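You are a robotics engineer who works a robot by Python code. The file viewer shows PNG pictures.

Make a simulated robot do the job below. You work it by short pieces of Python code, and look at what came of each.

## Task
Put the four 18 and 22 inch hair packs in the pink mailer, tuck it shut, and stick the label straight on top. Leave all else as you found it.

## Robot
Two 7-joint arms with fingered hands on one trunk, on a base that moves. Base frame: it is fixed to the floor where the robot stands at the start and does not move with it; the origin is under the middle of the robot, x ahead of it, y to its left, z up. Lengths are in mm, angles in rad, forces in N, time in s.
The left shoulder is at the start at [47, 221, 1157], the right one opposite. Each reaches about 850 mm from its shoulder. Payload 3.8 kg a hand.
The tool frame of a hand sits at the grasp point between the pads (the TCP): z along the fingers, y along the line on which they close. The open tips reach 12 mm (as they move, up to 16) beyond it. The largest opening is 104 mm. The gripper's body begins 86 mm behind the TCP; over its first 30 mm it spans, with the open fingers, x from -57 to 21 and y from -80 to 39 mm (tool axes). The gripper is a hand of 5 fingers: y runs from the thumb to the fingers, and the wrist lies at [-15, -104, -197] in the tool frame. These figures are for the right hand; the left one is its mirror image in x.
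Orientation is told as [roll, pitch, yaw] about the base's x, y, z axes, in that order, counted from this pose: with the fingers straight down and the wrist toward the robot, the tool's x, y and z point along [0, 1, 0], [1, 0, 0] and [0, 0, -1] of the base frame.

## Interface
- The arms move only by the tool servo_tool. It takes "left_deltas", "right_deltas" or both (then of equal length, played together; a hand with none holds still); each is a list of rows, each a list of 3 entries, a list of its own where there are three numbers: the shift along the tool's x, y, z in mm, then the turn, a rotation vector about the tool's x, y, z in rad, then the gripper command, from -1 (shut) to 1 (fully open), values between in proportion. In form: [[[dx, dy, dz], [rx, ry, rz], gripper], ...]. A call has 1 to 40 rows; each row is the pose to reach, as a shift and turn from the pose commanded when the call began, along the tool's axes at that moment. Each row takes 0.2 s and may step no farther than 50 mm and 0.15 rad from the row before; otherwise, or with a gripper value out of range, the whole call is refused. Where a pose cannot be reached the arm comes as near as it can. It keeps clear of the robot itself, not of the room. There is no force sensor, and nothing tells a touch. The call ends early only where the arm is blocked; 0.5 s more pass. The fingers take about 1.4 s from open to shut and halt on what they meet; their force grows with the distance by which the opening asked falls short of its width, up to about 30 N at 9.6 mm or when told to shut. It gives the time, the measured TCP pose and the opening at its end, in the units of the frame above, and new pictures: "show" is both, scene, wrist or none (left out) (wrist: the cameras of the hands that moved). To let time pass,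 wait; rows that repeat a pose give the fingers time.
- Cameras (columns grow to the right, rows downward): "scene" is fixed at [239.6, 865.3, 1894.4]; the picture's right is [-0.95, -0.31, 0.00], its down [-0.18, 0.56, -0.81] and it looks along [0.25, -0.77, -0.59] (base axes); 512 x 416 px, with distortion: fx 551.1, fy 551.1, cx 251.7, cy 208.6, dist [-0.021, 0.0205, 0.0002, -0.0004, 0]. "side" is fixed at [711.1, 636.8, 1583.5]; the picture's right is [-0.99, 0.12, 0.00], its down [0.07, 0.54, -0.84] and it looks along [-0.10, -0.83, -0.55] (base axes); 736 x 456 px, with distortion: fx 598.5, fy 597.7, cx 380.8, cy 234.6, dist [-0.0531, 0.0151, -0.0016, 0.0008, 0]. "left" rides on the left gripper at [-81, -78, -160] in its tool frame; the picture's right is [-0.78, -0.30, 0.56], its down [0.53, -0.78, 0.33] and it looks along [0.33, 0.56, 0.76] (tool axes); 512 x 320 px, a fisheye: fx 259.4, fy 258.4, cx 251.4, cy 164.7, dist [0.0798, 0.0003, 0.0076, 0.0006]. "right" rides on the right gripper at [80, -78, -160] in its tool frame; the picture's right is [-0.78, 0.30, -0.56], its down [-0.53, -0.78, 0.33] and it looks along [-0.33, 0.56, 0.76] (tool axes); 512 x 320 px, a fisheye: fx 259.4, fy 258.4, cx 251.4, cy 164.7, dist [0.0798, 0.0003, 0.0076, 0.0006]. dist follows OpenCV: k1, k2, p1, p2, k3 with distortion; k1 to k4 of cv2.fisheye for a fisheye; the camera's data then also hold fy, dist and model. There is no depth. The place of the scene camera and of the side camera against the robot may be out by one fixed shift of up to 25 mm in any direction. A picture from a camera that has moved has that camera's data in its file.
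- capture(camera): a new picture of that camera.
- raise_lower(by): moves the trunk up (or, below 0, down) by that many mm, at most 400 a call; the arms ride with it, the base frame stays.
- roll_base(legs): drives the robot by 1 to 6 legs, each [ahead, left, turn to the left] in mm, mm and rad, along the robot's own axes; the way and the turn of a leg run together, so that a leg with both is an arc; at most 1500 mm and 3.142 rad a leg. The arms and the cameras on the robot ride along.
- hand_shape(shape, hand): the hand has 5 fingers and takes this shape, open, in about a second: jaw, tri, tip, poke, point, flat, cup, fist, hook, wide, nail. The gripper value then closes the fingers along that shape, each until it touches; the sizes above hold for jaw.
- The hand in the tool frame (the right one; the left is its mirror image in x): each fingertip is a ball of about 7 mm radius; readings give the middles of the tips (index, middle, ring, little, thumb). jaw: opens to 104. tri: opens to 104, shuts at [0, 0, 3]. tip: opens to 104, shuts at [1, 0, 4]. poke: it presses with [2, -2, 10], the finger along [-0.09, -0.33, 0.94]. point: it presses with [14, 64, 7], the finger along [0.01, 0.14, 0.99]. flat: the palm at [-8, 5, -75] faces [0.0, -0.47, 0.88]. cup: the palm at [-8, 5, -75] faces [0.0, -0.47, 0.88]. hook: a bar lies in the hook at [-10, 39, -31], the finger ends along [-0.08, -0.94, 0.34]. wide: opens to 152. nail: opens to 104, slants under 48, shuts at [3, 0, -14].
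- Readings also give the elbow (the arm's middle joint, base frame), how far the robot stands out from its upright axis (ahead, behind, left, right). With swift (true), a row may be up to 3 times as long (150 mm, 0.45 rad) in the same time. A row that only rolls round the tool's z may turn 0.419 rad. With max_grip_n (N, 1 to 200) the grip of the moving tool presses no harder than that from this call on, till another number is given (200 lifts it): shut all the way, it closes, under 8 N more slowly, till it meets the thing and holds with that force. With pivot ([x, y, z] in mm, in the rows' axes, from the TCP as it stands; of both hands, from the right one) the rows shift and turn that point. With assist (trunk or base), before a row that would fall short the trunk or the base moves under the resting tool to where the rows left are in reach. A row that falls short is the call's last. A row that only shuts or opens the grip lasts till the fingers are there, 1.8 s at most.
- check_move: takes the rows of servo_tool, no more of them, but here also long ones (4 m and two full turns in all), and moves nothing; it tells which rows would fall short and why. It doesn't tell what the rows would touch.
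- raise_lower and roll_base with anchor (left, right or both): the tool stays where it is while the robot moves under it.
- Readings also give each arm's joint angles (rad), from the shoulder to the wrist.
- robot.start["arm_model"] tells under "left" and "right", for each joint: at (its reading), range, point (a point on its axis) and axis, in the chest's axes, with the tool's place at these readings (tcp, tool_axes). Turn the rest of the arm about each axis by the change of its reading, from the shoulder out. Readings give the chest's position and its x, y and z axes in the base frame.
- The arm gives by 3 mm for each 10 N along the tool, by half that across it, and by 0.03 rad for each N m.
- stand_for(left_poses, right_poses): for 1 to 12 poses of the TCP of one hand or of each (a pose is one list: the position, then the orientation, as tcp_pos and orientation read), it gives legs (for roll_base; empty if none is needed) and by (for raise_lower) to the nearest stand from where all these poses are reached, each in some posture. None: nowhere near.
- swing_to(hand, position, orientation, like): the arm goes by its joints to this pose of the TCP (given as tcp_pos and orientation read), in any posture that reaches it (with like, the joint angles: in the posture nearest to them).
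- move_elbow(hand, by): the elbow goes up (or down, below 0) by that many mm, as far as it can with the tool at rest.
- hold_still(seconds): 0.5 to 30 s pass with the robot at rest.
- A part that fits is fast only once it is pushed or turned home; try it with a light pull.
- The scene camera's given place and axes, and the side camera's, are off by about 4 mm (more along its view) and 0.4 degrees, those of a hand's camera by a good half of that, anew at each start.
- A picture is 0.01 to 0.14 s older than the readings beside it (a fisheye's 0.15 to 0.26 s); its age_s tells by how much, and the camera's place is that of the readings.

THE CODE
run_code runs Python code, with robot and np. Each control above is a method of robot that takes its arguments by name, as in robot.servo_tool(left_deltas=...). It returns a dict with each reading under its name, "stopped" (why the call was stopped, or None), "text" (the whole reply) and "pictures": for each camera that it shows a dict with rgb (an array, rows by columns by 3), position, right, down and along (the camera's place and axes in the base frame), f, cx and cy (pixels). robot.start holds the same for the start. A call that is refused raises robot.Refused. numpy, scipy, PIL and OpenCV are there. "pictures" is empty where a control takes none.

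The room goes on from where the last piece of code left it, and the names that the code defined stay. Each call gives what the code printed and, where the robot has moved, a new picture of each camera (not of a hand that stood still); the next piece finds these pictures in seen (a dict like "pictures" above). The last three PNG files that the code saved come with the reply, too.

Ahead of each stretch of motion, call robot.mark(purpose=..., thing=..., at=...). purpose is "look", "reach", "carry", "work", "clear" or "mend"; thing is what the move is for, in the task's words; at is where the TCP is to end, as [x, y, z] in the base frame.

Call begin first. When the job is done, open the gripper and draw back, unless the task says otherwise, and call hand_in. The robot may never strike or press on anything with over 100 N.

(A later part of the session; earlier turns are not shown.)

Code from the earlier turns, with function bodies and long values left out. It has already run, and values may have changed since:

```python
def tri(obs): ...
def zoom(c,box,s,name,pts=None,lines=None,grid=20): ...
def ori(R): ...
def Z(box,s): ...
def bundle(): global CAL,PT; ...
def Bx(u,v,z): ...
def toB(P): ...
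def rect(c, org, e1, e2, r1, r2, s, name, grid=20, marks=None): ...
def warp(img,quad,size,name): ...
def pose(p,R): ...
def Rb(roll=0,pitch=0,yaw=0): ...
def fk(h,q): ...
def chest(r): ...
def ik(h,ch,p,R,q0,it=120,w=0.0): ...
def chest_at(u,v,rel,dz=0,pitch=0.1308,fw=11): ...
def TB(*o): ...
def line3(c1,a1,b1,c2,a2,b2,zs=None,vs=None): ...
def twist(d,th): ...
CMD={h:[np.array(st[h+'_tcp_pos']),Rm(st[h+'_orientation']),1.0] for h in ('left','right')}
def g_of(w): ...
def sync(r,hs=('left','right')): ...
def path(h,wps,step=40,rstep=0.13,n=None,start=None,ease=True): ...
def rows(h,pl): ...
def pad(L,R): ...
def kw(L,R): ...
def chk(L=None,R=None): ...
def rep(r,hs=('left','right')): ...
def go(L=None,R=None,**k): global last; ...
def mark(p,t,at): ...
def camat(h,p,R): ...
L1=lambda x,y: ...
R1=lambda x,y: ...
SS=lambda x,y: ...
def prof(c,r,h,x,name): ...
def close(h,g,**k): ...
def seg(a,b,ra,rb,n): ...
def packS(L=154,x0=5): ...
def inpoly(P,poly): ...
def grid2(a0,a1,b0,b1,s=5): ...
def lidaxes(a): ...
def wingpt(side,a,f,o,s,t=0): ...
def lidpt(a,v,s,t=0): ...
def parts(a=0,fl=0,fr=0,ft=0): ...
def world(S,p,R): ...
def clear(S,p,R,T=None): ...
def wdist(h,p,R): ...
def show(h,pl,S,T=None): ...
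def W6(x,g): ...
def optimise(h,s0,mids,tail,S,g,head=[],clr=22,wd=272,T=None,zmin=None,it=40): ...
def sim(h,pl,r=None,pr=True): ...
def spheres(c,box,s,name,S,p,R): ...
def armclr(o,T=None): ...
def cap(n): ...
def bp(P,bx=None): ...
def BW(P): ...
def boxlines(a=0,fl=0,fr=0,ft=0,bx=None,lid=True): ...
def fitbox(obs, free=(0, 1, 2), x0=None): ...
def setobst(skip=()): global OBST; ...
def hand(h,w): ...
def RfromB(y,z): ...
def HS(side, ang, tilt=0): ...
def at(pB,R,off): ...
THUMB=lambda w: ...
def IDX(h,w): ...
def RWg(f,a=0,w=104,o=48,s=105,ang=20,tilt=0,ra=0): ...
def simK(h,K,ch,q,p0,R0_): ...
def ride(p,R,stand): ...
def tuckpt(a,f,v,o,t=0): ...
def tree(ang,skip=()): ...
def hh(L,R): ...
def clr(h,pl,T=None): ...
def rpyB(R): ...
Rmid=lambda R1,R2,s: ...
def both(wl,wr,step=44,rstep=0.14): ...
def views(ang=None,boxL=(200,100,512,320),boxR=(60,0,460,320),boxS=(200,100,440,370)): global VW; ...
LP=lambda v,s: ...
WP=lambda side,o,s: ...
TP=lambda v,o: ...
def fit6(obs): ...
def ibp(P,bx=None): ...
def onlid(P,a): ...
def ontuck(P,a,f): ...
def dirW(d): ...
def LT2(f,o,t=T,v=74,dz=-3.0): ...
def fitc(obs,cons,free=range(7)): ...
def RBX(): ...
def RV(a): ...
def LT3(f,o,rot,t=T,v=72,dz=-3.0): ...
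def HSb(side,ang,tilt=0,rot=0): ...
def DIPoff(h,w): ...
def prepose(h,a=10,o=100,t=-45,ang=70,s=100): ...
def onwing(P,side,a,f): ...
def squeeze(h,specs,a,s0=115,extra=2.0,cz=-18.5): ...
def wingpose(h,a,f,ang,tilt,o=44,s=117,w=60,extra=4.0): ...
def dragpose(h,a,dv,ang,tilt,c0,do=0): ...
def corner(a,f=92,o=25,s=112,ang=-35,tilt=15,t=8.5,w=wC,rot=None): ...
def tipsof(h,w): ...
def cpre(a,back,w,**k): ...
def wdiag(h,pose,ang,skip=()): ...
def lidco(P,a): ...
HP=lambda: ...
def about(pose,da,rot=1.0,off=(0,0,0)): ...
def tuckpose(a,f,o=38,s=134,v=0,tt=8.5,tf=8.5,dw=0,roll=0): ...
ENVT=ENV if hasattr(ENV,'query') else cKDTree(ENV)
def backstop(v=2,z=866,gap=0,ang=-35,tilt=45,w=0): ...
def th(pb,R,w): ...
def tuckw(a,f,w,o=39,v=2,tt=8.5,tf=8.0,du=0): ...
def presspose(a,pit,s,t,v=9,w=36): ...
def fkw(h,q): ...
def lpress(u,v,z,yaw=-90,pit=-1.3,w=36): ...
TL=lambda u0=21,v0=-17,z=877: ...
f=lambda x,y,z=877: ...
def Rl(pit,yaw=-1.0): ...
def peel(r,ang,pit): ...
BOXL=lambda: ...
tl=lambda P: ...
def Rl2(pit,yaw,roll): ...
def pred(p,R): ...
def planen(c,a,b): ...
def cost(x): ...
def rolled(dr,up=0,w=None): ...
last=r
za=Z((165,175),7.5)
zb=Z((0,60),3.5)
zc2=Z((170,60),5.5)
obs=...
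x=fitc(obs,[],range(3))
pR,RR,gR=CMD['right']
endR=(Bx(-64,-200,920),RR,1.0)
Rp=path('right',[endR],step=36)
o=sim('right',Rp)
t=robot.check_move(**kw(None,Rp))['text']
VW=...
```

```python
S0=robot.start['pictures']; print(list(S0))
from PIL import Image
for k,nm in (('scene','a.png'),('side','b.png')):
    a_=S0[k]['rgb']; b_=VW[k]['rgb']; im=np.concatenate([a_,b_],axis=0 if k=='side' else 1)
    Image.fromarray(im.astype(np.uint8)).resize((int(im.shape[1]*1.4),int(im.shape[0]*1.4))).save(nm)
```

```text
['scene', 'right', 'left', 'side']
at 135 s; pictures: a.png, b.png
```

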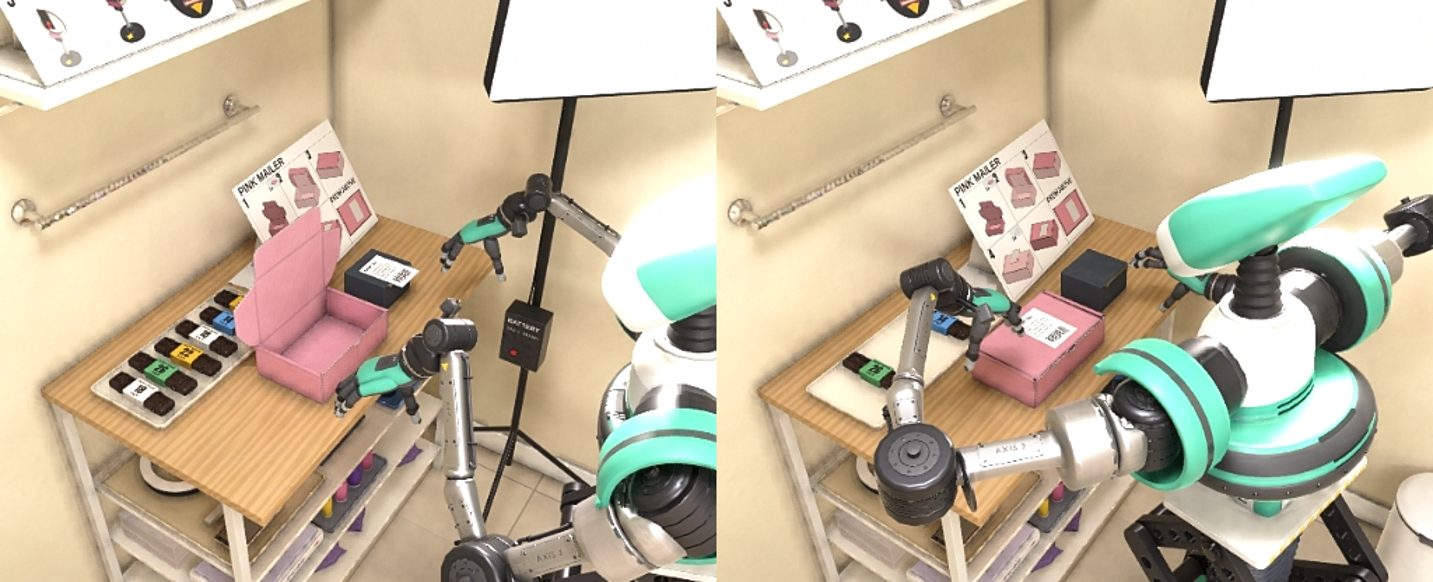

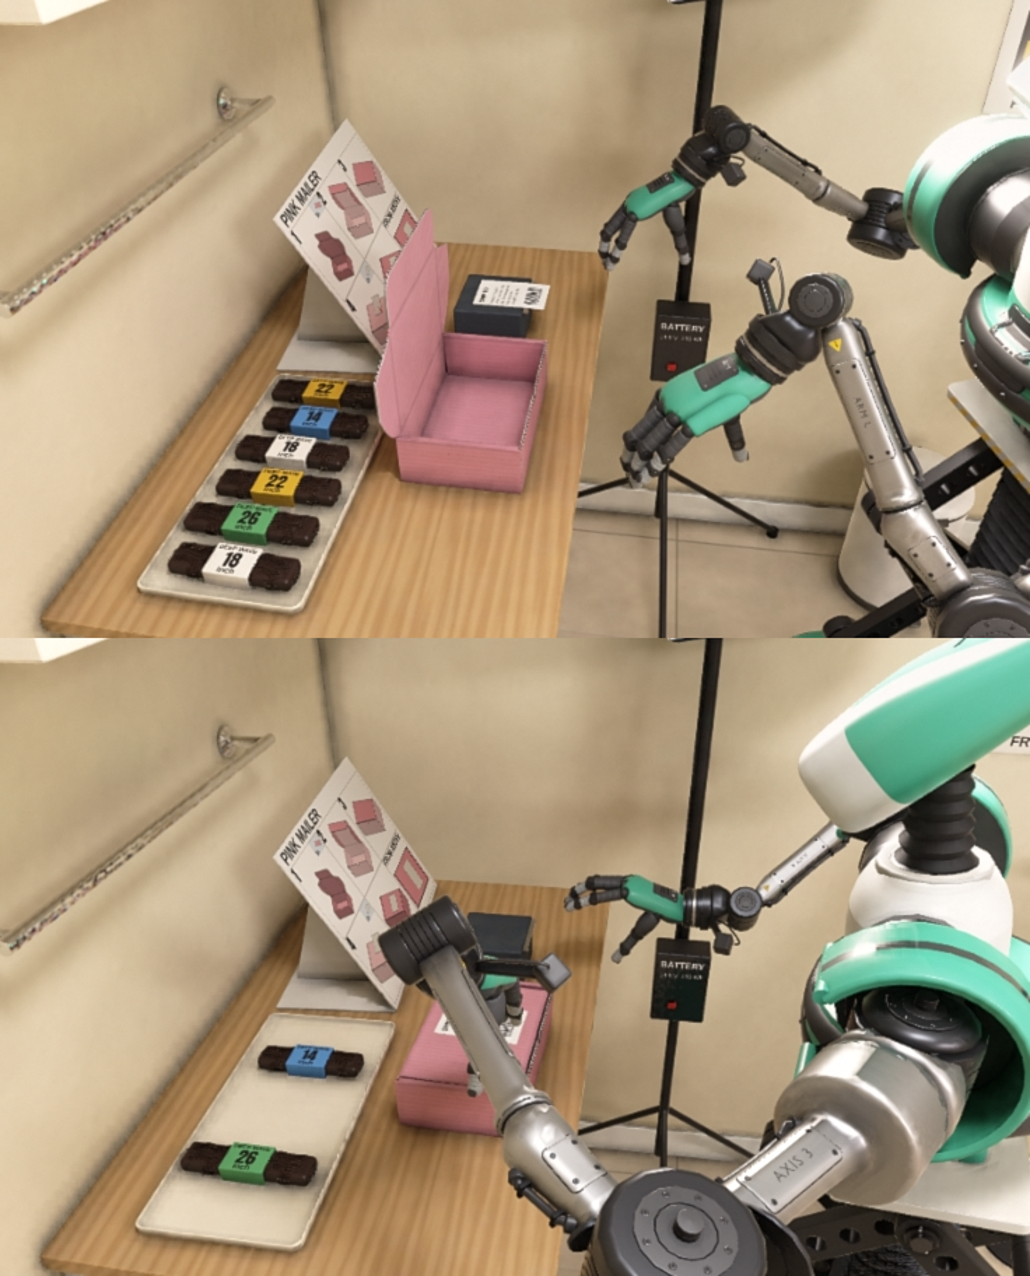

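Request:
hand_in()

```text
Handed in.
```

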